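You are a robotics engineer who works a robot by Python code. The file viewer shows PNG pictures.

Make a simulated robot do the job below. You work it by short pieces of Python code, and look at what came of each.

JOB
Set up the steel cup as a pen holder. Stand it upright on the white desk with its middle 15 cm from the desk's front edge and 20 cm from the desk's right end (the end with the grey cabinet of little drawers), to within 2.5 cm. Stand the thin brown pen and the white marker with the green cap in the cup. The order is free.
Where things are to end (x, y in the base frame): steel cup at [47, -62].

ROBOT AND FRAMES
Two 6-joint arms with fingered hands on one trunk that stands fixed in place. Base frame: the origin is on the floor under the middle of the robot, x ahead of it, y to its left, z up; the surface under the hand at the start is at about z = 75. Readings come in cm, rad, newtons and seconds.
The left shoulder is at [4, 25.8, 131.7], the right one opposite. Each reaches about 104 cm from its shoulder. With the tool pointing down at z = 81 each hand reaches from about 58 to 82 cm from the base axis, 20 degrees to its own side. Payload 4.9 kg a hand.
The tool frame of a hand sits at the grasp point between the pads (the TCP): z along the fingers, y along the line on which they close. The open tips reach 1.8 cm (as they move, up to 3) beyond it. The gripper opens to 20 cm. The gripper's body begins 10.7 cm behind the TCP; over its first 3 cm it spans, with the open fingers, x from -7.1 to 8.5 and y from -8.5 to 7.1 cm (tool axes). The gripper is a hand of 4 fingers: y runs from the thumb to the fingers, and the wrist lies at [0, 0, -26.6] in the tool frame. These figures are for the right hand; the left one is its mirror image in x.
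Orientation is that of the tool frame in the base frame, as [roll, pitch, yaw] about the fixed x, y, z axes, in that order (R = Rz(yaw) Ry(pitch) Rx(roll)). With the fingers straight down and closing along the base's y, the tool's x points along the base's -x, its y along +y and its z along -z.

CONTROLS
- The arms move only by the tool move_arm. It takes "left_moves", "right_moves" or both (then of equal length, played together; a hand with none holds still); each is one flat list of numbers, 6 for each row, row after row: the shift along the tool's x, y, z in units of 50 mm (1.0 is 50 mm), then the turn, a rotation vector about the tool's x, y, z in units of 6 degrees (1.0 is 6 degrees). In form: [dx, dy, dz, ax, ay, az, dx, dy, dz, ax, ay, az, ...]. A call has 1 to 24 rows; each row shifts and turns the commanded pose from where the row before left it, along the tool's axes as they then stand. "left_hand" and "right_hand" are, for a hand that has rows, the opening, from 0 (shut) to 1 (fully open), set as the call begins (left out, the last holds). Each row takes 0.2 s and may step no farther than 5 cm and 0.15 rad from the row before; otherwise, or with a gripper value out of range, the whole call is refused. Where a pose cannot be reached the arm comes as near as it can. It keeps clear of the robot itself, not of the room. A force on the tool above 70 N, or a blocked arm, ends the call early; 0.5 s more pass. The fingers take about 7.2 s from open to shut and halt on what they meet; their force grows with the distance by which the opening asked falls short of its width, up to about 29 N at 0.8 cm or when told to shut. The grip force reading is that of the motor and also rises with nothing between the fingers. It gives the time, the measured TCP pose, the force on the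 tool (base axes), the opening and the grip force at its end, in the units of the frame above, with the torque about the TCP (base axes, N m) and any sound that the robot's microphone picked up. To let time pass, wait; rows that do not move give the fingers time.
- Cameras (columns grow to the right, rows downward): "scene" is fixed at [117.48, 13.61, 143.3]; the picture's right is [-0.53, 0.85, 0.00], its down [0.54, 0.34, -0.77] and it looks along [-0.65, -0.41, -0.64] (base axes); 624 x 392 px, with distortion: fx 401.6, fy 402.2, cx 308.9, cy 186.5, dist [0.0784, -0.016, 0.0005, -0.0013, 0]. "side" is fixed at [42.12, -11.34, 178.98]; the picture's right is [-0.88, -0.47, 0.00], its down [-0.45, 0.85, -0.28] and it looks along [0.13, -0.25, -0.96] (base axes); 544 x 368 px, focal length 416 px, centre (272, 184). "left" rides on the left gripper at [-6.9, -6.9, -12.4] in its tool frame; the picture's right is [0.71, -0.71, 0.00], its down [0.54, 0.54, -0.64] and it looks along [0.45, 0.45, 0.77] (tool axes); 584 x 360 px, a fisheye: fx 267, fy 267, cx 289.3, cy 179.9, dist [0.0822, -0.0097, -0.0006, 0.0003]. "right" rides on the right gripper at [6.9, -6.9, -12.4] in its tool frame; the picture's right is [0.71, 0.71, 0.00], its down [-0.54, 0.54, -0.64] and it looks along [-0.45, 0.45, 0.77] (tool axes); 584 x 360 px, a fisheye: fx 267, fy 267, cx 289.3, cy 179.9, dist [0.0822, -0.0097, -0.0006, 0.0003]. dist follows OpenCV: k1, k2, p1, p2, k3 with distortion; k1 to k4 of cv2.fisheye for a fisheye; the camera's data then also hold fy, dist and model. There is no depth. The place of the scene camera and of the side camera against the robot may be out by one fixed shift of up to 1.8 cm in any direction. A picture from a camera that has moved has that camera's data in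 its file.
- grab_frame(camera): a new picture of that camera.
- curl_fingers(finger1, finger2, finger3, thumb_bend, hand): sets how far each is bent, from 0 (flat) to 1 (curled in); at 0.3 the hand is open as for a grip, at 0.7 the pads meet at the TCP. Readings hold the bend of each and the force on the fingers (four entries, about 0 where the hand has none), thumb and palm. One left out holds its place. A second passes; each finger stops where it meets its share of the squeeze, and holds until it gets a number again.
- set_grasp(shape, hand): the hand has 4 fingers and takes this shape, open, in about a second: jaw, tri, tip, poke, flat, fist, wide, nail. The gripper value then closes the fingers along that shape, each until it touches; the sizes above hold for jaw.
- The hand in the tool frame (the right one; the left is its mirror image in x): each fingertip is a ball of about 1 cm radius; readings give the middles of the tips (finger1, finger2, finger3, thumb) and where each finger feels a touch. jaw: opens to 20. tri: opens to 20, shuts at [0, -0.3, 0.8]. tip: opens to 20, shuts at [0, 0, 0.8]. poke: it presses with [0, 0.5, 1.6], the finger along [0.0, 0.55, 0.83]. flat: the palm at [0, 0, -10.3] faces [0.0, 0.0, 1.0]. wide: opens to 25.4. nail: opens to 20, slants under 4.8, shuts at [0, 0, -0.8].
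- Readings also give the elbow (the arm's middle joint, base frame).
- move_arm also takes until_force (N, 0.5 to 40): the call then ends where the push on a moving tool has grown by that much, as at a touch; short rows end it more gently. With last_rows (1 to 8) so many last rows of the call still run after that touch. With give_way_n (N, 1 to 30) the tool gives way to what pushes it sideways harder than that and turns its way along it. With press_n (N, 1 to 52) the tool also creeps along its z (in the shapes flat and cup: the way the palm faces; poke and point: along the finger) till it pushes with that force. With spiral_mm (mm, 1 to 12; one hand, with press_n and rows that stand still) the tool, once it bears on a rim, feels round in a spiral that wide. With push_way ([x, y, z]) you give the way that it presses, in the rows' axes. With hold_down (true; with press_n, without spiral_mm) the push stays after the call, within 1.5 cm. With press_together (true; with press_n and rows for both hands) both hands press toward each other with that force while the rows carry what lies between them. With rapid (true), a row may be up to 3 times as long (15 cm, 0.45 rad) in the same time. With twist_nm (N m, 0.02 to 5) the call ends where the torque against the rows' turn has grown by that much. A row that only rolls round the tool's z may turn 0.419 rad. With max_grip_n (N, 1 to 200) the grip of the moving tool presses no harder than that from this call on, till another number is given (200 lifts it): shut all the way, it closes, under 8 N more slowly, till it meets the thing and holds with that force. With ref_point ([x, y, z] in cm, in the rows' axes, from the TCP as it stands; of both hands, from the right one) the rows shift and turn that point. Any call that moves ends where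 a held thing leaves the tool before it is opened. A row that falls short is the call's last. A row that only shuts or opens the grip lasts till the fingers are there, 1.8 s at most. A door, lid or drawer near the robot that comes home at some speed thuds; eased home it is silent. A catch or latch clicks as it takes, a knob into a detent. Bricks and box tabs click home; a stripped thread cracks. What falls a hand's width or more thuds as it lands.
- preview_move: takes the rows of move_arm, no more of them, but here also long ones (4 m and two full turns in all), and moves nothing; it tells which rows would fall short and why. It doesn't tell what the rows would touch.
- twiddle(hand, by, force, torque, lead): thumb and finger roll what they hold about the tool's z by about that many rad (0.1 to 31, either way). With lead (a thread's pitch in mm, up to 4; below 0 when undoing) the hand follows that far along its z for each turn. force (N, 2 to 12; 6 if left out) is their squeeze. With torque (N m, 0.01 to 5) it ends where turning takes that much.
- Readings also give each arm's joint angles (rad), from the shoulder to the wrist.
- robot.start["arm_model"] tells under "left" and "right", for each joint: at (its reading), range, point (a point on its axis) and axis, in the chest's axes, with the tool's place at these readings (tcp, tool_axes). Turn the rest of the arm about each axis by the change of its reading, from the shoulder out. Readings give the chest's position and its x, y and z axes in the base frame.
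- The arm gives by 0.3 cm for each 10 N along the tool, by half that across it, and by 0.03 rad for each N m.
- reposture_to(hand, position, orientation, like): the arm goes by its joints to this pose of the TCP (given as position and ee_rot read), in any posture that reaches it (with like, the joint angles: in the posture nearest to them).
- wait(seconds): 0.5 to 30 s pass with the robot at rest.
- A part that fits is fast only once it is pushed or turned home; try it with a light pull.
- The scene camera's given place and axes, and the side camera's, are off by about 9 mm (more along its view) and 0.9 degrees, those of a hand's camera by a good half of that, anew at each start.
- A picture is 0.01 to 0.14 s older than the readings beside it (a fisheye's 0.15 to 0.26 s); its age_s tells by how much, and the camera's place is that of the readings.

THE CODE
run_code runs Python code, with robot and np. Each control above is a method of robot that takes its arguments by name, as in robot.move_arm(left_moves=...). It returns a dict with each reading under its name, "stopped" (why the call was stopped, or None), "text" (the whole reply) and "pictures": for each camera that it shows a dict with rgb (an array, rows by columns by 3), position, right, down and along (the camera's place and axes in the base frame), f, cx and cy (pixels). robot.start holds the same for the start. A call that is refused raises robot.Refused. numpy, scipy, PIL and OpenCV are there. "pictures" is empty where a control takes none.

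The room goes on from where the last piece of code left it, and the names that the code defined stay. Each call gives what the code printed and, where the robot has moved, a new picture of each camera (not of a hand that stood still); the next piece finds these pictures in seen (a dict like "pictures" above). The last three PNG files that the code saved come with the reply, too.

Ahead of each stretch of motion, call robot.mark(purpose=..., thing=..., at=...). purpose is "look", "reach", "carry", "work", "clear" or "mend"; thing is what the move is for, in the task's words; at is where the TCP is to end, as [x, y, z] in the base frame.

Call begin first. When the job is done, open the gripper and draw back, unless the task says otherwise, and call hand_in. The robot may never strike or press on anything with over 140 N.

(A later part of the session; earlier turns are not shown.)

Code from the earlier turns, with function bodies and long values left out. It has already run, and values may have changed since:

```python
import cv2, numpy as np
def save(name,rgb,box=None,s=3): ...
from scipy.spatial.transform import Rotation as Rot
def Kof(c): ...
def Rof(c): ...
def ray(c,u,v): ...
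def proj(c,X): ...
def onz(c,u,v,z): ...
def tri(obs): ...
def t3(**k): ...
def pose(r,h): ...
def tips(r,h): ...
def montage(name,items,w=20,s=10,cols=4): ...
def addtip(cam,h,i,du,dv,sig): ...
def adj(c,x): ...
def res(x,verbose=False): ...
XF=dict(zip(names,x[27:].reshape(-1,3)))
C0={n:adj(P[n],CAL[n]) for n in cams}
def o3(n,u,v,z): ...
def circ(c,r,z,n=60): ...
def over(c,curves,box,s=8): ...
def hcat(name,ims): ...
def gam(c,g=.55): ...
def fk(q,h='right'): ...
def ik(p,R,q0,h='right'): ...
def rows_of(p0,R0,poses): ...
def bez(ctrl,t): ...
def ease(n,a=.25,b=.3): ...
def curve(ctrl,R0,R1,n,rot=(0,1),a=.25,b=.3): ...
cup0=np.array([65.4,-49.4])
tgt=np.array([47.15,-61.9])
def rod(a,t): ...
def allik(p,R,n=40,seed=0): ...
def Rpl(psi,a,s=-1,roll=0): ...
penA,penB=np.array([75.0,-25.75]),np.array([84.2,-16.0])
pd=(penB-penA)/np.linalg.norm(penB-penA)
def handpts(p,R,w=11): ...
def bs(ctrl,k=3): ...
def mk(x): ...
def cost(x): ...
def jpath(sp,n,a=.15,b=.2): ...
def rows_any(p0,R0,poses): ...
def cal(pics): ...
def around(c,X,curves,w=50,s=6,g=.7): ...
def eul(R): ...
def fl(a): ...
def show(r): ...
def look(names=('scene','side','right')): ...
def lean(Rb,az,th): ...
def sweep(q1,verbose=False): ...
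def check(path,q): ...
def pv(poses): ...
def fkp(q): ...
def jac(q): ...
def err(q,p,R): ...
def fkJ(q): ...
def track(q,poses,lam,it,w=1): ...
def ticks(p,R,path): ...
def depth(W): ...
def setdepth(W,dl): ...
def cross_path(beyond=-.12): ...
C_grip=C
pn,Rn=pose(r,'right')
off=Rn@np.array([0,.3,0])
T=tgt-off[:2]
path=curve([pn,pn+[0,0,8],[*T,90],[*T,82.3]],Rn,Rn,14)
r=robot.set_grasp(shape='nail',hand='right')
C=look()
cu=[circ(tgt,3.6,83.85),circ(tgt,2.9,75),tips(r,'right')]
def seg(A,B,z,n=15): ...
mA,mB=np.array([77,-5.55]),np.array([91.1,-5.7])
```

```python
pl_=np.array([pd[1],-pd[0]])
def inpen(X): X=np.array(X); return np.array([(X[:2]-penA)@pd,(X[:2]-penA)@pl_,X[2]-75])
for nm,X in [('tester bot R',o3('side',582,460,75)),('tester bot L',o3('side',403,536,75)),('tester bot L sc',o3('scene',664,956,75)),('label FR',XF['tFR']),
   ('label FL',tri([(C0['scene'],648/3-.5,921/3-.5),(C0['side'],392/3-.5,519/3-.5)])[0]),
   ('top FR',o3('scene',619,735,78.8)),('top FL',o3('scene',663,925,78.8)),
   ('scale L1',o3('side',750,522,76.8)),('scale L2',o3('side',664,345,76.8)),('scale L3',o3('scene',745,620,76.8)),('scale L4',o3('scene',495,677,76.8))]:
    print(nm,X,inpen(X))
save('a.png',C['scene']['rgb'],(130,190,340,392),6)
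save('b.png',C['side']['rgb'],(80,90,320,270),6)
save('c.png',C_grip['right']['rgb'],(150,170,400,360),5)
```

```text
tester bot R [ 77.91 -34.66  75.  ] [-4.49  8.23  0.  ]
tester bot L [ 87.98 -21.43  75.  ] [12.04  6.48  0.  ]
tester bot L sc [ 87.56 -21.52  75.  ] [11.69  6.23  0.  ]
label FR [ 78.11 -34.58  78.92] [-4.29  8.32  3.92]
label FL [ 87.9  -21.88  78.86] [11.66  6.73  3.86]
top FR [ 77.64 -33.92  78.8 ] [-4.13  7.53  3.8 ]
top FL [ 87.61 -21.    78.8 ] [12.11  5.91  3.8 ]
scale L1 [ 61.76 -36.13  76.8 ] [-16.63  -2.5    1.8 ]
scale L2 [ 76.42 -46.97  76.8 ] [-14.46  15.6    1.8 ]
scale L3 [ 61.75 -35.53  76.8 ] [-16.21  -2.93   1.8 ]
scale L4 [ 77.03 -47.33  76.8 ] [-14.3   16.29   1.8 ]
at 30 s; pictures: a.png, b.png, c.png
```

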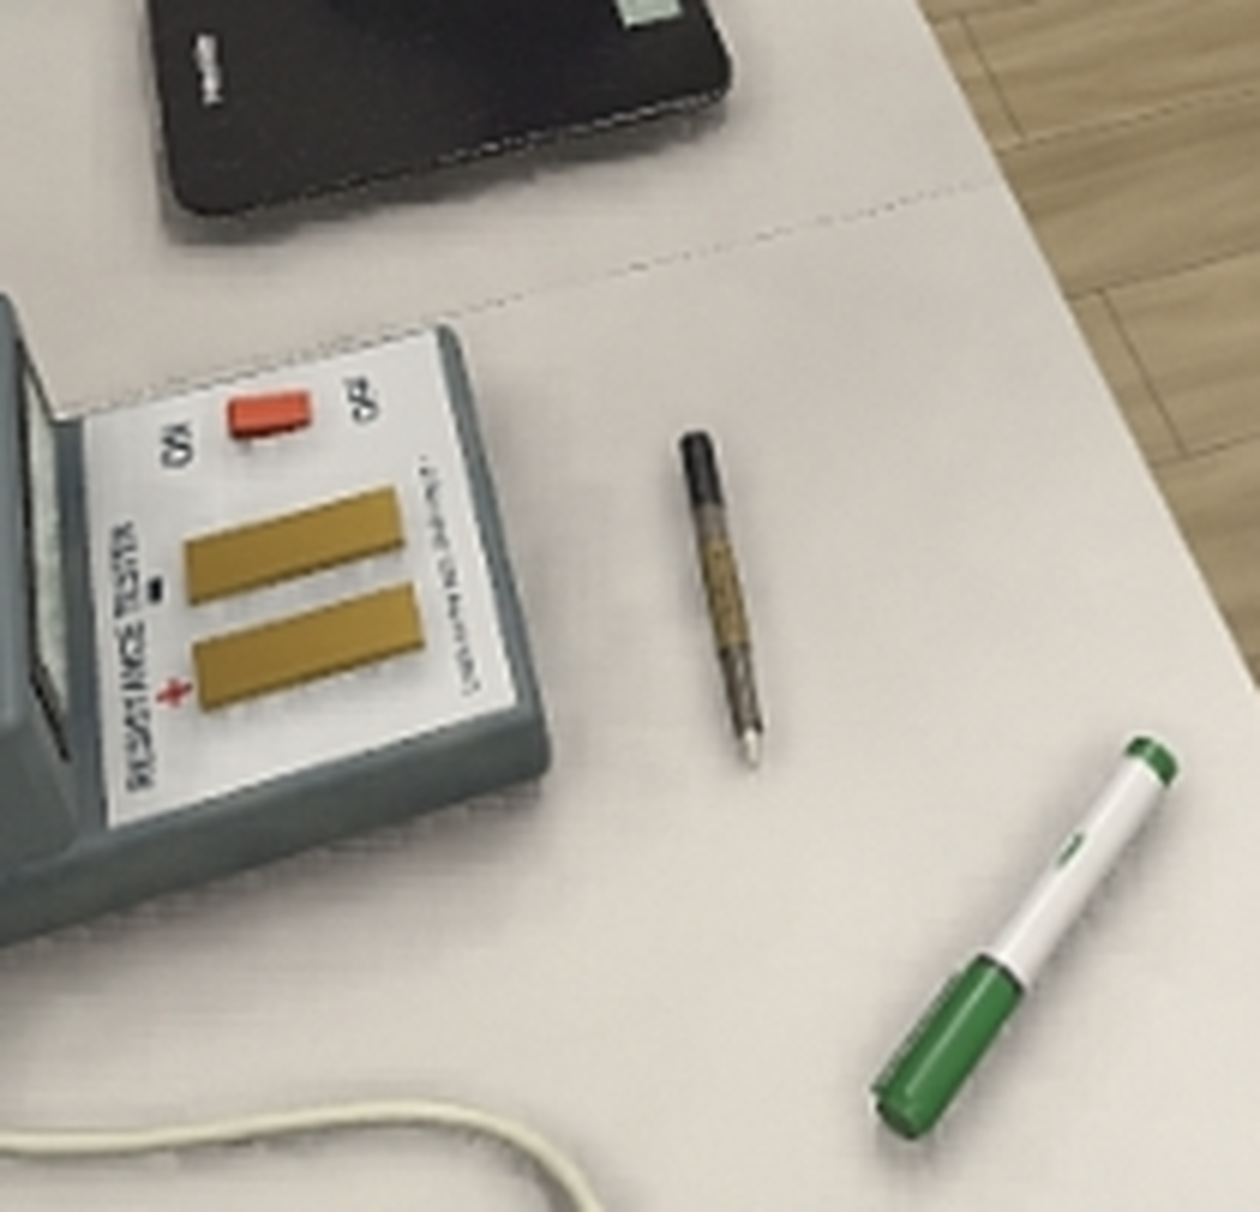

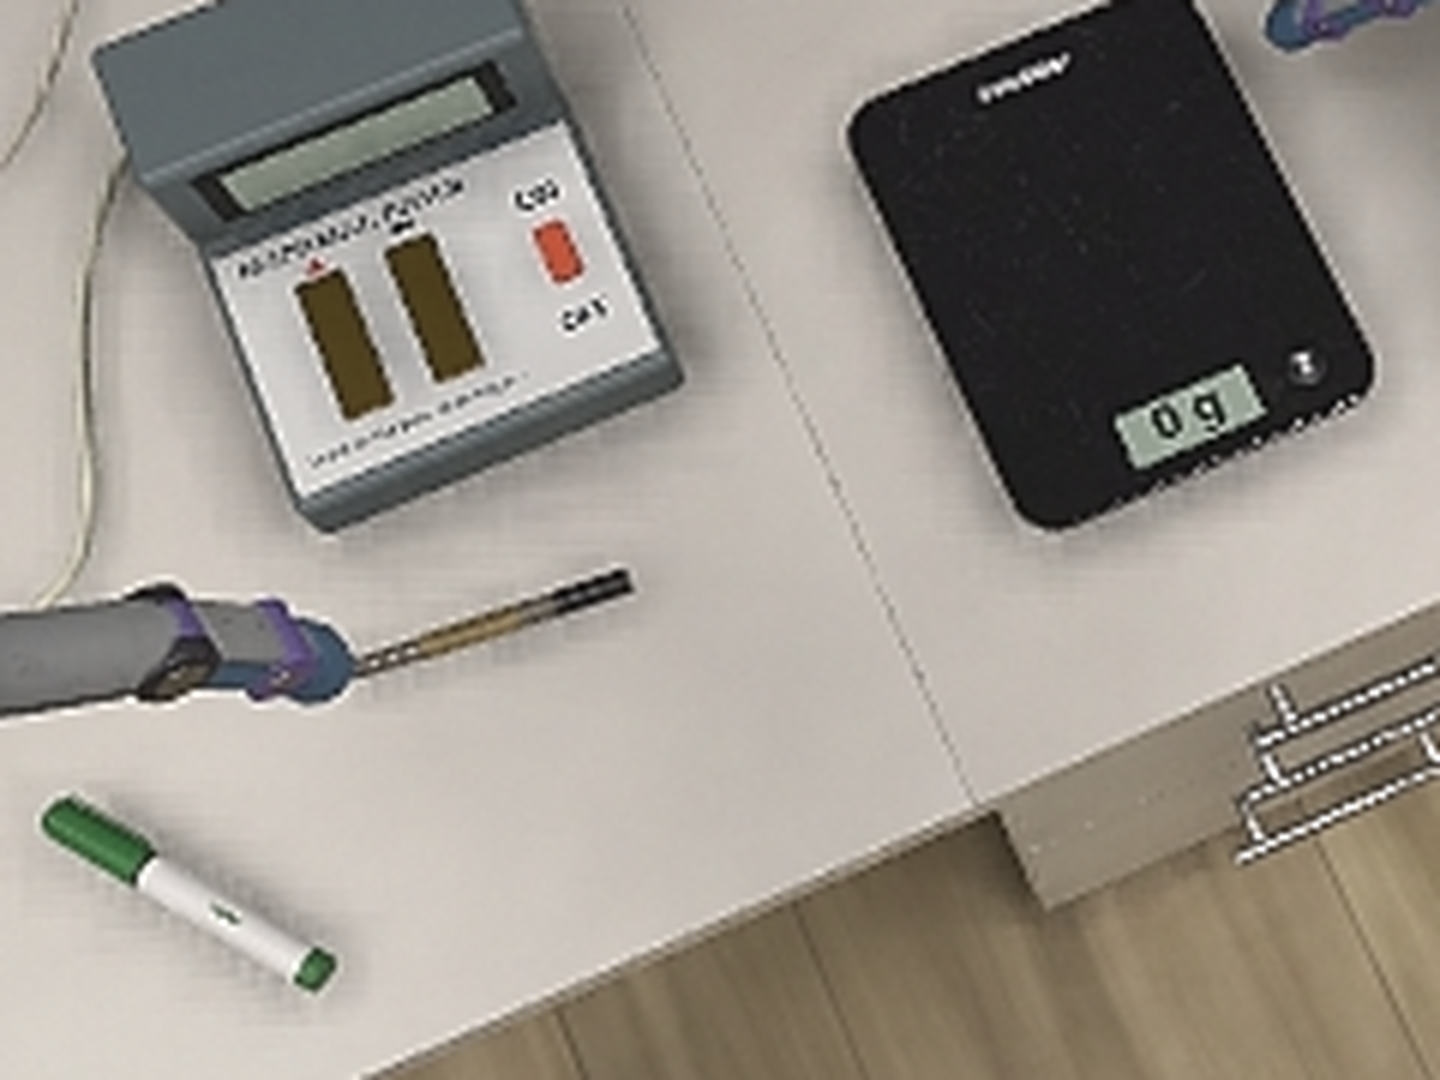

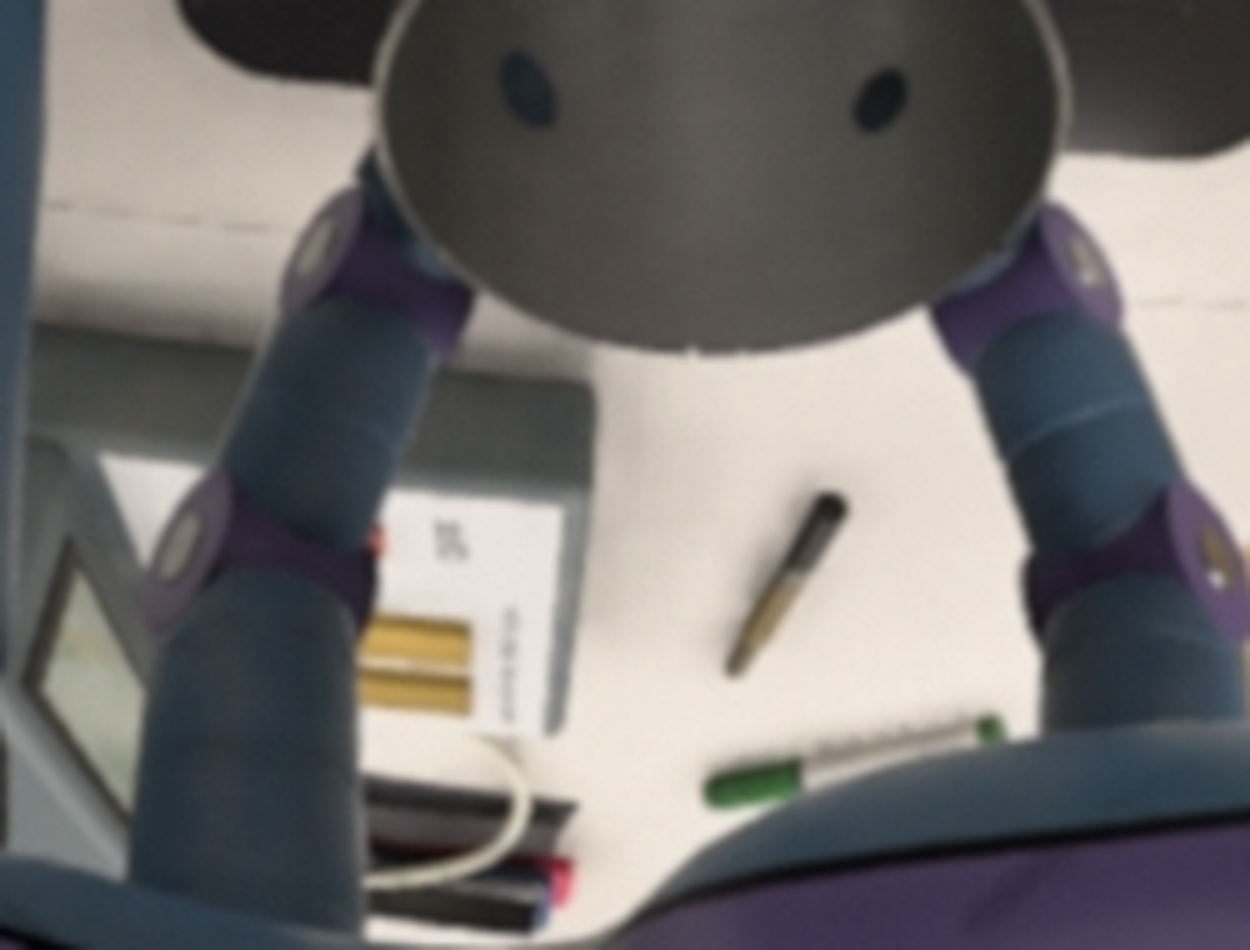

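```python
pn,Rn=pose(r,'right'); qn=np.array(r['right_joint angles'])
penA,penB=np.array([74.95,-25.7]),np.array([84.05,-15.95]); pd=(penB-penA)/np.linalg.norm(penB-penA); ppsi=np.degrees(np.arctan2(pd[1],pd[0]))
G=penA+2.2*pd
for a,ro in [(0,-4),(0,-5),(0,-6),(1,-4),(1,-5),(1.5,-3.5)]:
    print(a,ro,ik(np.r_[G,75.1],Rpl(ppsi,a,-1,ro),[.93,0,0,.47,.46,-1.58,-1.9]))
Rp=Rpl(ppsi,1,-1,-5)
path=curve([pn,pn+[0,0,13],[52,-55,96],[G[0]-4,G[1],91],[G[0]-.3,G[1]+.3,80.5]],Rn,Rp,22,rot=(.15,.9),a=.15)
check(path,qn)
pL,RL=pose(r,'left'); qL=np.array(r['left_joint angles']); qL1=qL+np.array([-.15,.33,0,.3,0,0,0])
pL1=fk(qL1,'left')[2][5]-26.6*RL[:,2]; print(pL1)
pathL=curve([pL,pL1],RL,RL,14); pathL+=[pathL[-1]]*8
q=qL
for p,R in pathL[:14]: q,e_=ik(p,R,q,'left'); print(p,q,round(e_,2))
print(robot.preview_move(right_moves=rows_of(pn,Rn,path),left_moves=rows_of(pL,RL,pathL))['text'])
```

```text
0 -4 (array([ 1.02, -0.04,  0.  ,  0.29,  0.36, -1.5 , -1.9 ]), np.float64(2.9050191001990383e-13))
0 -5 (array([ 0.97, -0.05,  0.  ,  0.38,  0.36, -1.54, -1.88]), np.float64(2.4428017991646197e-13))
0 -6 (array([ 0.94, -0.05,  0.  ,  0.44,  0.35, -1.56, -1.87]), np.float64(8.396856414123311e-11))
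1 -4 (array([ 0.97, -0.04,  0.  ,  0.38,  0.39, -1.54, -1.9 ]), np.float64(4.869354227407331e-14))
1 -5 (array([ 0.94, -0.04,  0.  ,  0.44,  0.38, -1.56, -1.88]), np.float64(6.752480911179897e-13))
1.5 -3.5 (array([ 0.97, -0.03,  0.  ,  0.38,  0.41, -1.54, -1.9 ]), np.float64(2.9210177523370376e-14))
[ 47.25 -62.15  81.93] [ 0. -0. -1.] [ 0.02  0.99  0.    1.5   1.58 -1.88 -1.28] 0.0
[ 47.3  -62.07  83.48] [ 0. -0. -1.] [ 0.02  1.02  0.    1.53  1.62 -1.89 -1.25] 0.0
[ 47.59 -61.64  86.01] [ 0. -0. -1.] [ 0.02  1.06  0.    1.56  1.68 -1.93 -1.2 ] 0.0
[ 48.52 -60.24  88.95] [ 0. -0. -1.] [ 0.07  1.06  0.    1.6   1.74 -2.03 -1.11] 0.0
[ 50.07 -57.93  90.91] [ 0.01 -0.01 -1.  ] [ 0.15  0.99  0.    1.63  1.76 -2.18 -1.04] 0.0
[ 51.88 -55.24  91.96] [ 0.01 -0.01 -1.  ] [ 0.24  0.88  0.    1.65  1.75 -2.34 -0.98] 0.0
[ 53.78 -52.45  92.44] [ 0.02 -0.02 -1.  ] [ 0.31  0.77  0.    1.65  1.74 -2.48 -0.93] 0.0
[ 55.71 -49.63  92.55] [ 0.02 -0.02 -1.  ] [ 0.37  0.66  0.    1.64  1.71 -2.59 -0.9 ] 0.0
[ 57.65 -46.82  92.42] [ 0.03 -0.02 -1.  ] [ 0.42  0.55  0.    1.61  1.65 -2.67 -0.9 ] 0.0
[ 59.59 -44.04  92.08] [ 0.03 -0.03 -1.  ] [ 0.47  0.45  0.    1.58  1.57 -2.7  -0.94] 0.0
[ 61.55 -41.28  91.59] [ 0.04 -0.03 -1.  ] [ 0.51  0.36  0.    1.54  1.46 -2.69 -1.01] 0.0
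[ 63.5  -38.55  90.94] [ 0.04 -0.03 -1.  ] [ 0.54  0.27  0.    1.49  1.32 -2.64 -1.11] 0.0
[ 65.46 -35.87  90.14] [ 0.05 -0.04 -1.  ] [ 0.58  0.19  0.    1.43  1.17 -2.56 -1.23] 0.0
[ 67.42 -33.24  89.19] [ 0.06 -0.04 -1.  ] [ 0.61  0.13  0.    1.35  1.03 -2.46 -1.35] 0.0
[ 69.39 -30.69  88.04] [ 0.06 -0.04 -1.  ] [ 0.65  0.07  0.    1.26  0.89 -2.36 -1.46] 0.0
[ 71.32 -28.3   86.67] [ 0.07 -0.04 -1.  ] [ 0.7   0.02  0.    1.16  0.77 -2.24 -1.56] 0.0
[ 72.94 -26.44  85.26] [ 0.07 -0.05 -1.  ] [ 0.74 -0.01  0.    1.06  0.68 -2.13 -1.65] 0.0
[ 74.23 -25.11  83.85] [ 0.08 -0.05 -1.  ] [ 0.78 -0.03  0.    0.95  0.61 -2.03 -1.7 ] 0.0
[ 75.17 -24.29  82.53] [ 0.08 -0.05 -1.  ] [ 0.81 -0.04  0.    0.86  0.55 -1.95 -1.73] 0.0
[ 75.76 -23.91  81.45] [ 0.08 -0.05 -1.  ] [ 0.84 -0.05  0.    0.78  0.52 -1.88 -1.76] 0.0
[ 76.06 -23.8   80.74] [ 0.08 -0.05 -1.  ] [ 0.85 -0.05  0.    0.74  0.5  -1.84 -1.77] 0.0
[ 76.15 -23.79  80.5 ] [ 0.08 -0.05 -1.  ] [ 0.86 -0.05  0.    0.72  0.49 -1.82 -1.78] 0.0
[ 79.23  20.23 166.29]
[ 74.78  -4.16 113.95] [ 1.54 -0.4   0.    0.28  2.3   2.29 -2.51] 0.0
[ 74.97  -3.12 116.19] [ 1.59 -0.38  0.    0.24  2.31  2.31 -2.53] 0.0
[ 75.29  -1.39 119.91] [ 1.68 -0.36  0.    0.17  2.33  2.33 -2.56] 0.18
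[ 75.73   1.04 125.12] [ 1.75 -0.32  0.    0.17  2.28  2.43 -2.66] 0.77
[ 76.17   3.47 130.33] [ 1.82 -0.28  0.    0.17  2.22  2.52 -2.77] 1.68
[ 76.61   5.9  135.54] [ 1.89 -0.25  0.    0.17  2.15  2.61 -2.87] 2.9
[ 77.06   8.33 140.74] [ 1.95 -0.21  0.    0.17  2.09  2.7  -2.97] 4.43
[ 77.5   10.75 145.95] [ 2.03 -0.17  0.    0.13  2.09  2.7  -3.  ] 6.26
[ 77.94  13.18 151.16] [ 2.1  -0.14  0.    0.09  2.12  2.66 -3.  ] 8.41
[ 78.38  15.61 156.37] [ 2.17 -0.11  0.    0.07  2.13  2.64 -3.  ] 10.8
[ 78.75  17.63 160.71] [ 2.21 -0.08  0.    0.07  2.15  2.61 -3.  ] 12.96
[ 79.01  19.08 163.81] [ 2.24 -0.07  0.    0.07  2.15  2.59 -3.  ] 14.58
[ 79.17  19.95 165.67] [ 2.26 -0.06  0.    0.07  2.16  2.58 -3.  ] 15.58
[ 79.23  20.23 166.29] [ 2.26 -0.05  0.    0.07  2.16  2.58 -3.  ] 15.91
Traceback (most recent call last):
  File "code29", line 15, in <module>
    print(robot.preview_move(right_moves=rows_of(pn,Rn,path),left_moves=rows_of(pL,RL,pathL))['text'])
                                                                        ~~~~~~~^^^^^^^^^^^^^
  File "code6", line 25, in rows_of
    assert np.linalg.norm(d)<5 and np.linalg.norm(w)<.15,(np.linalg.norm(d),np.linalg.norm(w))
           ^^^^^^^^^^^^^^^^^^^^^^^^^^^^^^^^^^^^^^^^^^^^^
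AssertionError: (np.float64(5.764341610522206), np.float64(0.0))
at 30 s; pictures: none, as the robot has not moved
```

```python
path=curve([pn,pn+[0,0,12],[51,-56,92],[G[0]-4,G[1],89],[G[0]-.3,G[1]+.3,80.5]],Rn,Rp,22,rot=(.15,.9),a=.15)
pL1=np.array([72,20,113.2]); pathL=curve([pL,pL1],RL,RL,14); pathL+=[pathL[-1]]*8
q=qL; ok=True
for p,R in pathL[:14]: q,e_=ik(p,R,q,'left'); ok&=e_<.1
print(q,ok); q=qn
for p,R in path: q,e_=ik(p,R,q); ok&=(e_<.05 and q[5]>-2.75)
print([p.round(1).tolist() for p,R in path[:8]])
t=robot.preview_move(right_moves=rows_of(pn,Rn,path),left_moves=rows_of(pL,RL,pathL))['text']; print(t,ok)
if ok and t.startswith('every'):
    robot.mark(purpose='reach',thing='thin brown pen',at=[*fl(G),75.2])
    r=robot.move_arm(right_moves=rows_of(pn,Rn,path),left_moves=rows_of(pL,RL,pathL),right_hand=0.12); print(r['text'])
    C=look()
    cu=[seg(penA,penB,75.5,7),tips(r,'right')]
    hcat('v.png',[around(C['scene'],[*G,80],cu,90,5),around(C['side'],[*G,80],cu,90,5)])
    hcat('h.png',[over(C['right'],cu,(0,0,584,360),3)])
```

```text
[ 1.48 -0.09  0.    0.37  2.09  2.58 -3.  ] False
[[47.3, -62.1, 81.9], [47.3, -62.1, 83.4], [47.6, -61.6, 85.8], [48.7, -59.9, 88.4], [50.3, -57.4, 89.7], [52.1, -54.7, 90.2], [53.9, -52.0, 90.4], [55.8, -49.3, 90.3]]
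left hand would fall short: row 5, 6, 7, 8, 9, 10, 11, 12, 13 (row 5: joint 6 at its end (1 is at the shoulder); short by 0.7 cm and 0.0 rad; no clear posture reaches the last pose from here; it does with the tool turned by [0.157, -0.506, 0.0] rad about the base axes)
left fingertips at the last pose, as now bent (base frame): [[81.7, 14.7, 112.4], [77.3, 29.6, 112.4], [62.4, 25.2, 112.3], [66.8, 10.3, 112.4]]
right fingertips at the last pose, as now bent (base frame): [[66.4, -34.3, 81.4], [68.2, -16.6, 78.9], [85.5, -13.8, 81.6], [84.1, -31.4, 80.7]] False
at 30 s; pictures: scene, side
```

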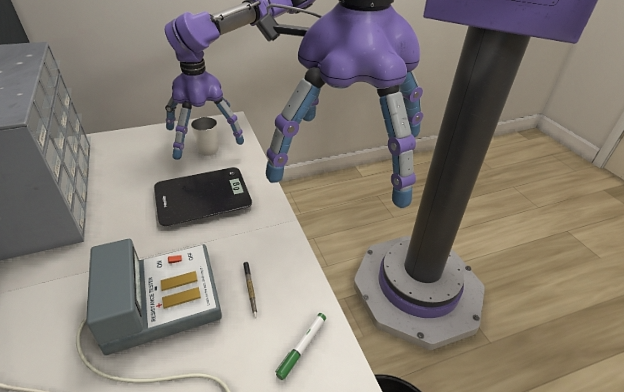

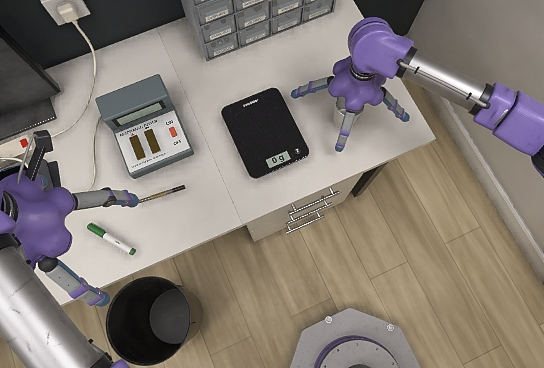

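```python
qL1=qL+np.array([-.06,.35,0,.12,0,0,0])
def fkL(q): p,R,_=fk(q,'left'); return p,Rot.from_matrix(R).as_matrix()
pathL=[fkL(qL+(qL1-qL)*s) for s in ease(14)]; pathL+=[pathL[-1]]*8; print(pathL[-1][0])
rowsL=rows_of(*fkL(qL),pathL)
q=qn; ok=True
for p,R in path: q,e_=ik(p,R,q); ok&=(e_<.05 and q[5]>-2.75)
t=robot.preview_move(right_moves=rows_of(pn,Rn,path),left_moves=rowsL)['text']; print(t,ok)
if ok and t.startswith('every'):
    robot.mark(purpose='reach',thing='thin brown pen',at=[*fl(G),75.2])
    r=robot.move_arm(right_moves=rows_of(pn,Rn,path),left_moves=rowsL,right_hand=0.12); print(r['text'])
    C=look()
    cu=[seg(penA,penB,75.5,7),tips(r,'right')]
    hcat('v.png',[around(C['scene'],[*G,80],cu,90,5),around(C['side'],[*G,80],cu,90,5)])
    hcat('h.png',[over(C['right'],cu,(0,0,584,360),3)])
```

```text
[ 81.99  21.4  113.03]
every row is in reach
left fingertips at the last pose, as now bent (base frame): [[93.0, 19.9, 113.0], [83.7, 32.4, 112.5], [71.2, 23.2, 111.7], [80.5, 10.7, 112.3]]
right fingertips at the last pose, as now bent (base frame): [[66.4, -34.3, 81.4], [68.2, -16.6, 78.9], [85.5, -13.8, 81.6], [84.1, -31.4, 80.7]] True
time: 35.2
left_position: [81.96, 21.61, 113.24]
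left_ee_rot: [3.132, 0.055, 2.994]
left_contact_force: [0.2, -0.2, -1.0]
left_wrist_torque: [-0.03, -0.01, -0.01]
left_width: 19.98
left_grasp_force: 0.1
left_shape: jaw
left_bend: [0.3, 0.3, 0.3, 0.3]
left_finger forces: [0.0, 0.0, 0.0, 0.0, 0.1, 0.1]
left_fingertips: [[-10.95, -0.05, 0.77], [0.03, 11.05, 0.81], [10.99, -0.01, 0.79], [-0.1, -10.99, 0.82]]
left_joint angles: [1.487, -0.058, 0.0, 0.361, 2.325, 2.25, -2.471]
left_elbow: [41.41, 23.54, 132.12]
right_position: [76.24, -24.0, 80.65]
right_ee_rot: [-3.053, 0.018, -2.32]
right_contact_force: [0.2, -0.7, -0.4]
right_wrist_torque: [-0.01, 0.01, -0.01]
right_width: 2.35
right_grasp_force: 0.2
right_shape: nail
right_bend: [0.0, 0.71, 0.0, 0.6]
right_finger forces: [0.1, 0.0, 0.0, 0.1, 0.0, 0.0]
right_fingertips: [[14.58, -0.03, -1.25], [-0.01, 2.27, -0.82], [-14.36, 0.01, -1.14], [0.0, -2.03, -0.79]]
right_joint angles: [0.855, -0.044, 0.0, 0.731, 0.497, -1.829, -1.782]
right_elbow: [34.43, -24.3, 109.65]
left joints allow a turn about the tool's z of: [0.524, -5.411]
right joints allow a turn about the tool's z of: [4.712, -1.222]
chest position: [-0.02, -0.12, 131.62]
chest axes: [[1.0, 0.0, 0.0], [0.0, 1.0, 0.0], [0.0, 0.0, 1.0]]
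at 35 s; pictures: scene, right, left, side, v.png, h.png
```

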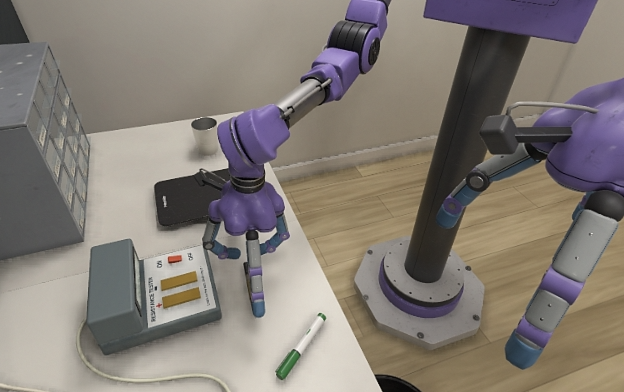

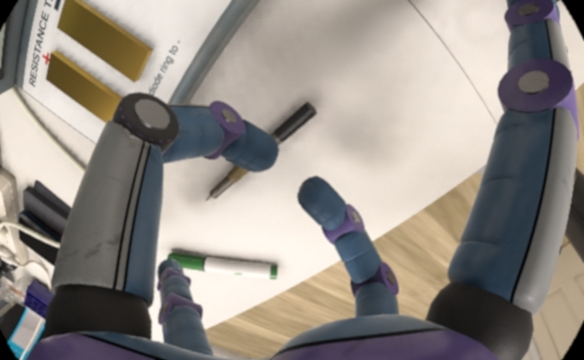

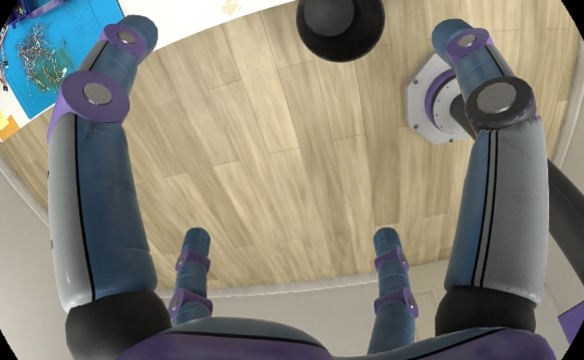

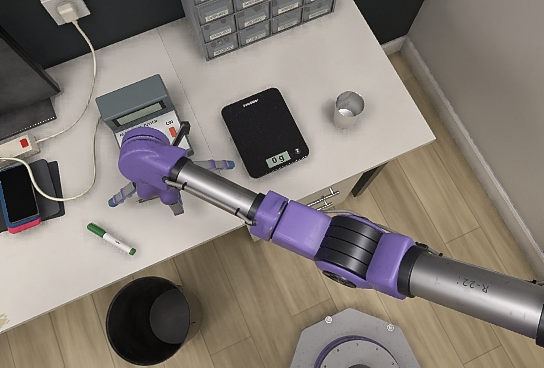

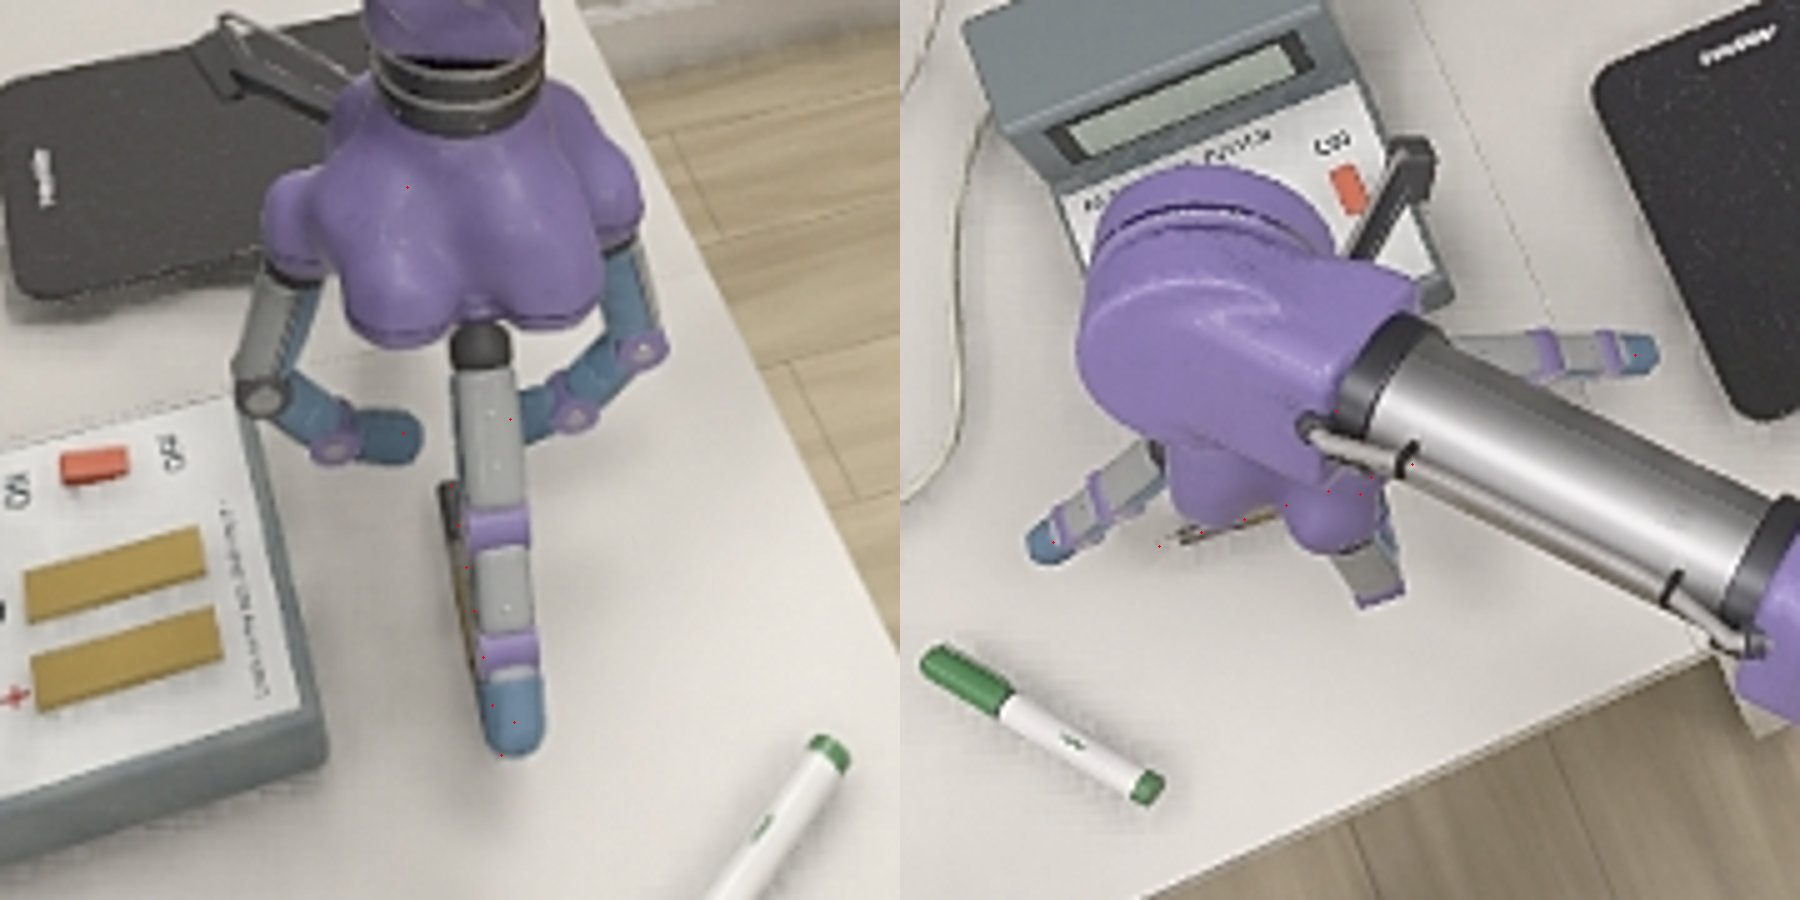

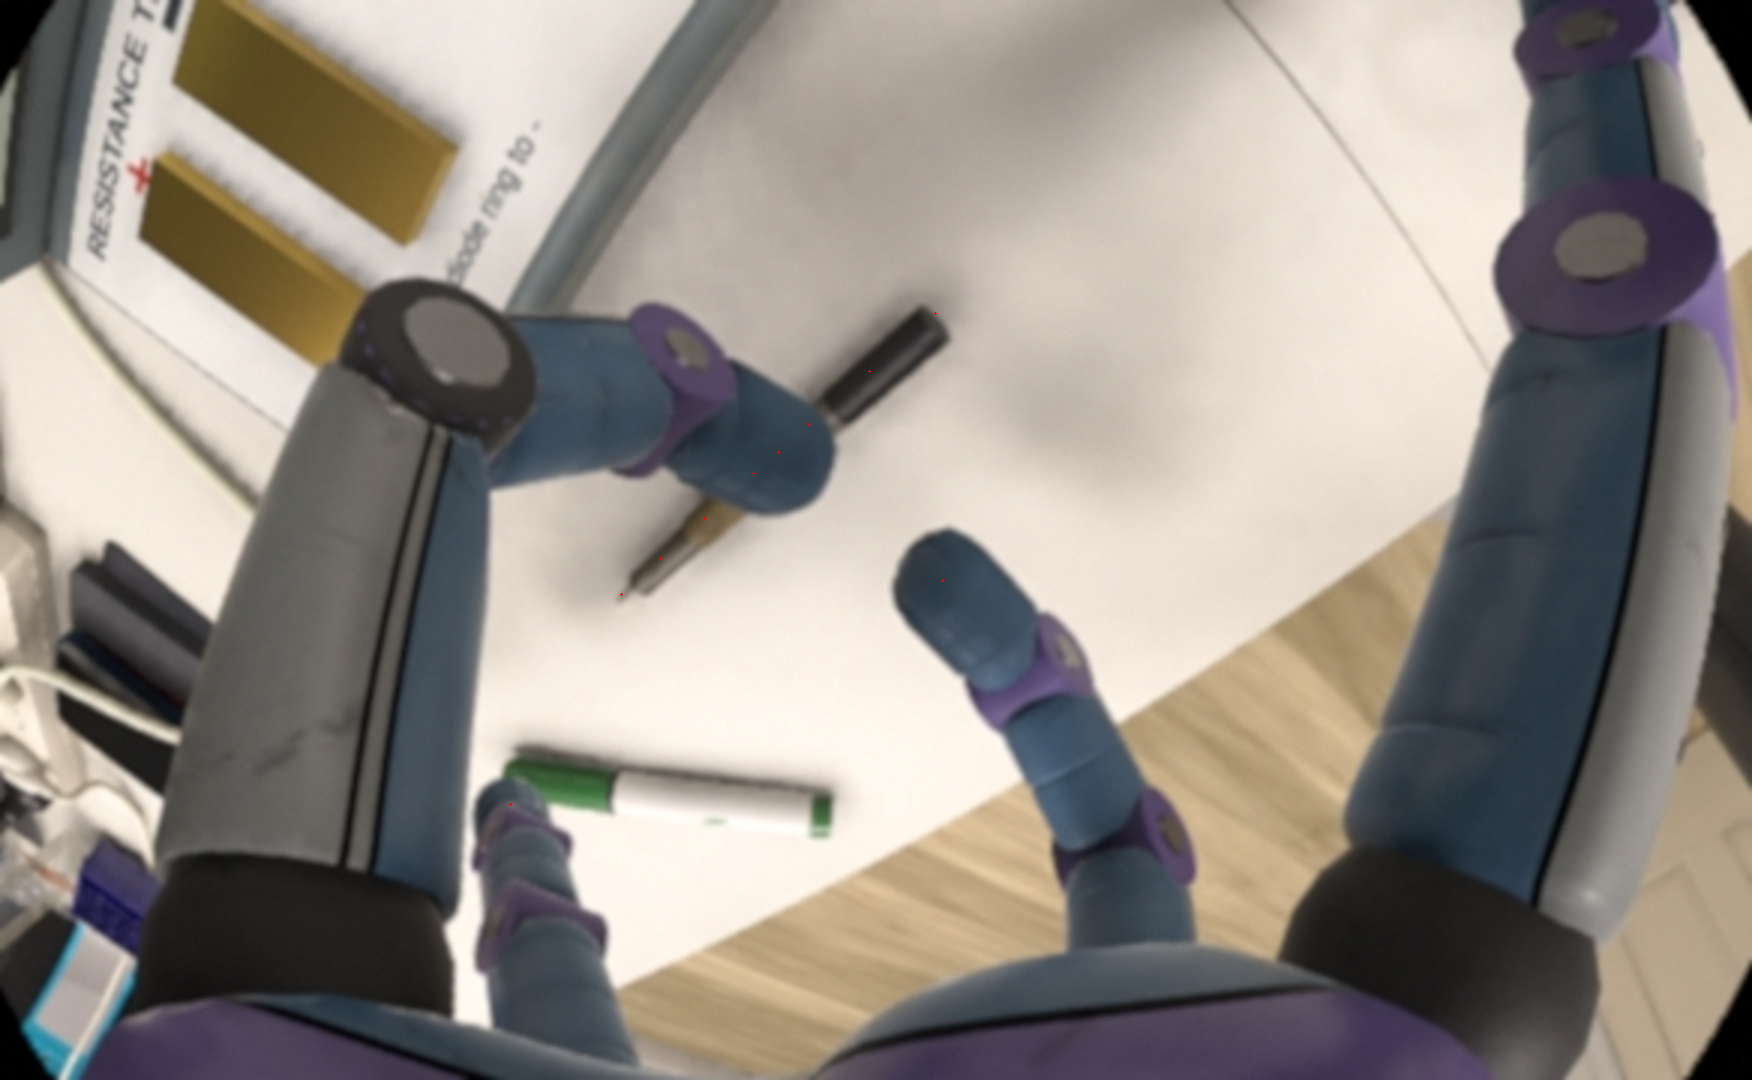

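```python
pn,Rn=pose(r,'right'); qn=np.array(r['right_joint angles']); C_hov=C; r_hov=r
def intool(c,u,v,ax,val,pR=None):
    p,R=pR or (pn,Rn); o,d=ray(c,u,v); o=R.T@(o-p); d=R.T@d; return o+d*(val-o[ax])/d[ax]
u0,v0=proj(C['scene'],[*G,80])[0].round().astype(int)-90
for nm,(u,v),xx in [('knuckle',(261,397),-1.4),('dist',(335,447),-1.3),('f2 kn',(645,350),-1.4),('f2 dist',(575,415),-1.3)]: print(nm,intool(C['scene'],u0+u/5-.5,v0+v/5-.5,0,xx))
for nm,(u,v),xx in [('knuckle',(457,343),1.4),('dist',(688,348),1.3),('f2 kn',(1172,830),1.4),('f2 dist',(1069,650),1.3),('kn rim',(400,281),1.3)]: print(nm,intool(C['right'],u/3-.5,v/3-.5,0,xx))
def h3(u,v,z): return onz(C['right'],u/3-.5,v/3-.5,z)
print('pen',[inpen(h3(*a,75.5)) for a in [(937,324),(833,408),(722,520),(636,588),(620,600),(862,352),(890,388)]])
print('tester',[inpen(h3(*a,78.85)) for a in [(600,158),(640,172),(690,10),(745,20),(505,305),(548,308)]])
print('marker',h3(832,816,75.9),h3(612,792,75.9))
```

```text
knuckle [-1.4  -7.43 -5.26]
dist [-1.3  -4.8  -1.95]
f2 kn [-1.4   7.23 -5.27]
f2 dist [-1.3   4.6  -1.99]
knuckle [ 1.4  -7.1  -5.43]
dist [ 1.3  -4.71 -2.27]
f2 kn [ 1.4   6.7  -5.37]
f2 dist [ 1.3   4.35 -2.23]
kn rim [ 1.3  -8.   -5.02]
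pen [array([ 0.16, -0.22,  0.5 ]), array([ 3.62, -0.12,  0.5 ]), array([ 8.55, -0.45,  0.5 ]), array([12.71, -0.25,  0.5 ]), array([13.56, -0.18,  0.5 ]), array([1.99, 0.47, 0.5 ]), array([ 2.17, -0.69,  0.5 ])]
tester [array([1.38, 7.55, 3.85]), array([1.06, 6.8 , 3.85]), array([-1.78,  7.98,  3.85]), array([-2.29,  7.16,  3.85]), array([5.24, 7.32, 3.85]), array([4.62, 6.56, 3.85])]
marker [77.23 -5.27 75.9 ] [86.29 -5.23 75.9 ]
at 35 s; pictures: none, as the robot has not moved
```

```python
def cmd_pose(r):
    t=robot.preview_move(right_moves=[0.]*6)['right fingertips at the last pose, as now bent (base frame)']
    p,R=pose(r,'right'); return p+(np.array(t)-tips(r,'right')).mean(0),R
pc,_=cmd_pose(r); print(pc,pn)
G=penA+2.35*pd-.2*pl_; Rp=Rpl(ppsi,.4,-1,-5.3)
path=curve([pc,[*G,78],[*G,76.0]],Rn,Rp,6); check(path+[(np.r_[G,75.1],Rp)],qn)
t=robot.preview_move(right_moves=rows_of(pc,Rn,path+[(np.r_[G,75.0],Rp)]))['text']; print(t)
if t.startswith('every'):
    robot.mark(purpose='reach',thing='thin brown pen',at=[*fl(G),75.3])
    r=robot.move_arm(right_moves=rows_of(pc,Rn,path),until_force=4); show(r)
    print('in pen frame',inpen(r['right_position']),[inpen(t) for t in tips(r,'right')])
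    C=look()
    cu=[tips(r,'right')]
    hcat('v.png',[around(C['scene'],[*G,78],cu,70,6),over(C['right'],cu,(100,0,450,280),3)])
```

```text
[ 76.15 -23.97  80.63] [ 76.24 -24.    80.65]
[ 76.19 -23.95  80.29] [ 0.08 -0.05 -1.  ] [ 0.86 -0.05  0.    0.72  0.49 -1.82 -1.79] 0.0
[ 76.27 -23.91  79.25] [ 0.08 -0.05 -1.  ] [ 0.87 -0.05  0.    0.67  0.46 -1.77 -1.8 ] 0.0
[ 76.34 -23.88  78.21] [ 0.07 -0.05 -1.  ] [ 0.89 -0.05  0.    0.62  0.44 -1.72 -1.82] 0.0
[ 76.39 -23.85  77.16] [ 0.07 -0.06 -1.  ] [ 0.9  -0.05  0.    0.56  0.42 -1.67 -1.84] 0.0
[ 76.41 -23.85  76.29] [ 0.07 -0.06 -1.  ] [ 0.92 -0.05  0.    0.51  0.39 -1.62 -1.85] 0.0
[ 76.41 -23.84  76.  ] [ 0.07 -0.06 -1.  ] [ 0.92 -0.05  0.    0.49  0.39 -1.61 -1.86] 0.0
[ 76.41 -23.84  75.1 ] [ 0.07 -0.06 -1.  ] [ 0.95 -0.05  0.    0.43  0.37 -1.56 -1.87] 0.0
every row is in reach
right fingertips at the last pose, as now bent (base frame): [[66.3, -34.4, 76.2], [74.7, -22.3, 75.6], [86.1, -13.2, 76.2], [77.8, -25.2, 76.0]]
time: 37.8
right_position: [76.35, -24.01, 75.98]
right_ee_rot: [-3.049, 0.005, -2.32]
right_contact_force: [0.4, 0.1, 0.3]
right_wrist_torque: [0.0, -0.02, 0.0]
right_width: 2.35
right_grasp_force: 0.1
right_shape: nail
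right_bend: [0.0, 0.71, 0.0, 0.6]
right_finger forces: [0.1, 0.1, 0.0, 0.1, 0.0, 0.1]
right_fingertips: [[14.58, -0.03, -1.25], [-0.01, 2.27, -0.82], [-14.36, 0.01, -1.14], [0.0, -2.03, -0.79]]
right_joint angles: [0.922, -0.047, 0.0, 0.492, 0.386, -1.607, -1.861]
right_elbow: [35.66, -23.96, 111.81]
right joints allow a turn about the tool's z of: [4.712, -1.047] 
stopped None
in pen frame [ 2.19 -0.14  0.98] [array([-12.4 ,  -0.12,   2.15]), array([ 2.19, -2.48,  1.59]), array([16.54, -0.36,  2.19]), array([2.19, 1.81, 1.95])]
at 38 s; pictures: scene, right, side, v.png
```

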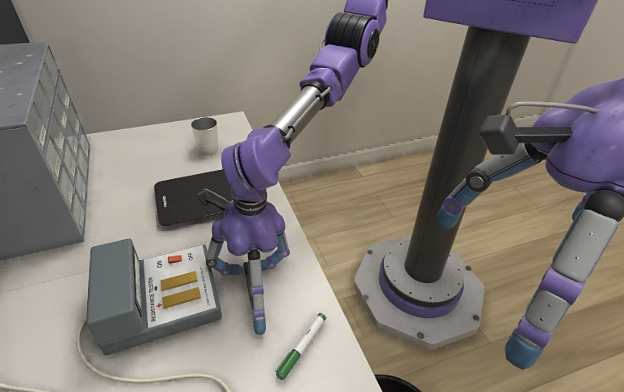

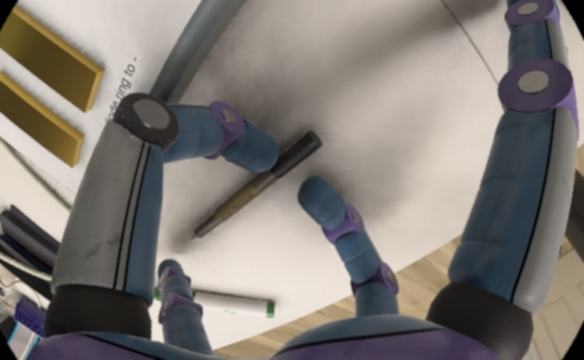

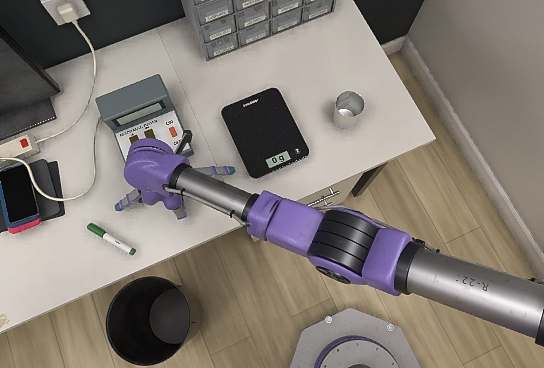

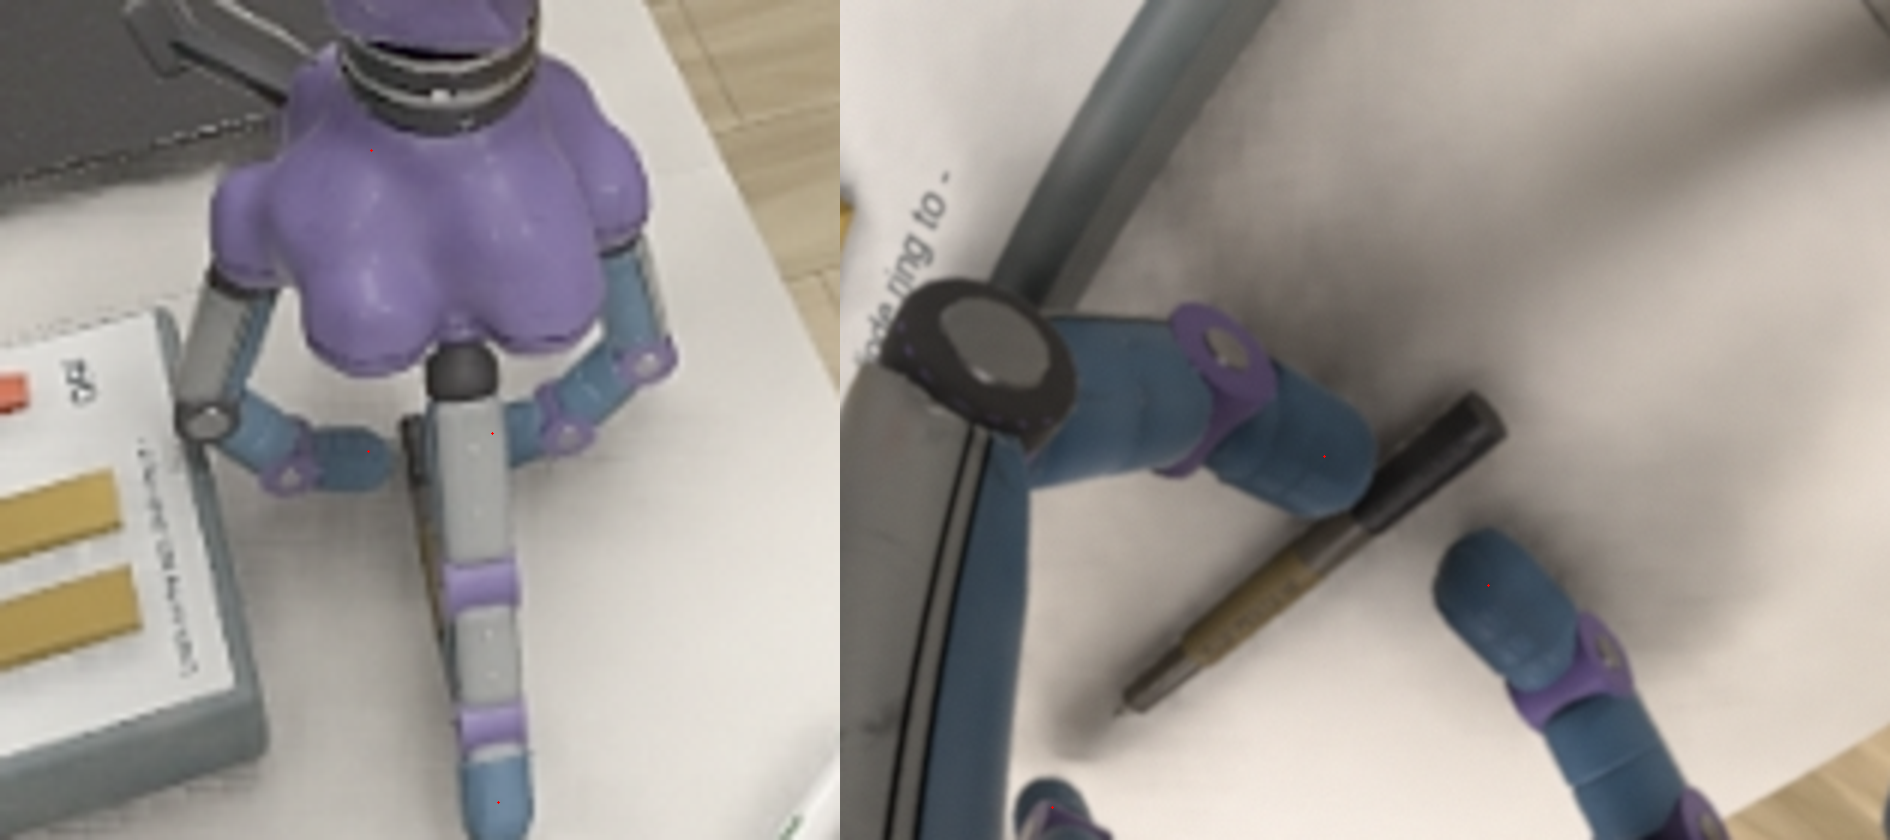

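```python
r=robot.move_arm(right_moves=[0.]*6*4,press_n=3); show(r)
print([inpen(t) for t in tips(r,'right')])
if r['right_position'][2]<75.7:
    r=robot.move_arm(right_moves=[0.]*6*5,right_hand=0,max_grip_n=5,press_n=3); show(r)
    print([inpen(t) for t in tips(r,'right')])
C=look(); cu=[tips(r,'right')]
hcat('v.png',[around(C['scene'],[*G,78],cu,70,6),over(C['right'],cu,(100,0,450,280),3)])
```

```text
time: 38.9
right_position: [76.39, -23.97, 75.43]
right_ee_rot: [-3.049, 0.005, -2.32]
right_contact_force: [0.3, -0.2, 0.2]
right_mean force: [0.3, 0.04, 0.11]
right_wrist_torque: [0.02, 0.03, 0.0]
right_width: 2.35
right_grasp_force: 0.0
right_shape: nail
right_bend: [0.0, 0.71, 0.0, 0.6]
right_finger forces: [0.1, 0.0, 0.0, 0.0, 0.0, 0.0]
right_fingertips: [[14.58, -0.03, -1.25], [-0.01, 2.27, -0.82], [-14.36, 0.01, -1.14], [0.0, -2.03, -0.79]]
right_joint angles: [0.937, -0.045, 0.0, 0.454, 0.374, -1.574, -1.871]
right_elbow: [35.91, -23.87, 112.14]
right joints allow a turn about the tool's z of: [4.887, -1.047] 
stopped None
[array([-12.34,  -0.12,   1.6 ]), array([ 2.25, -2.48,  1.04]), array([16.6 , -0.36,  1.64]), array([2.25, 1.81, 1.4 ])]
time: 41.4
right_position: [76.61, -23.99, 75.65]
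right_ee_rot: [-3.046, 0.008, -2.319]
right_contact_force: [0.0, 0.2, 5.8]
right_mean force: [-0.39, 0.17, 5.58]
right_wrist_torque: [0.0, -0.02, 0.01]
right_width: 0.7
right_grasp_force: 5.0
right_shape: nail
right_bend: [0.16, 0.74, 0.17, 0.64]
right_finger forces: [2.6, 3.5, 3.1, 0.0, 3.2, 0.0]
right_fingertips: [[13.1, 0.04, -0.19], [0.08, 1.34, -0.73], [-12.8, 0.04, -0.05], [0.0, -1.24, -0.79]]
right_touch: [[13.06, 0.06, 0.61], [-0.09, 0.63, -0.73], [-12.82, 0.08, 0.82], [0.03, -0.41, -0.74]]
right_joint angles: [0.942, -0.047, 0.0, 0.449, 0.374, -1.573, -1.873]
right_elbow: [36.18, -24.09, 112.35]
right joints allow a turn about the tool's z of: [4.887, -1.047] 
stopped None
[array([-10.72,   0.08,   0.73]), array([ 2.29, -1.37,  1.25]), array([15.18, -0.12,  0.8 ]), array([2.38, 1.19, 1.55])]
at 41 s; pictures: scene, right, side, v.png
```

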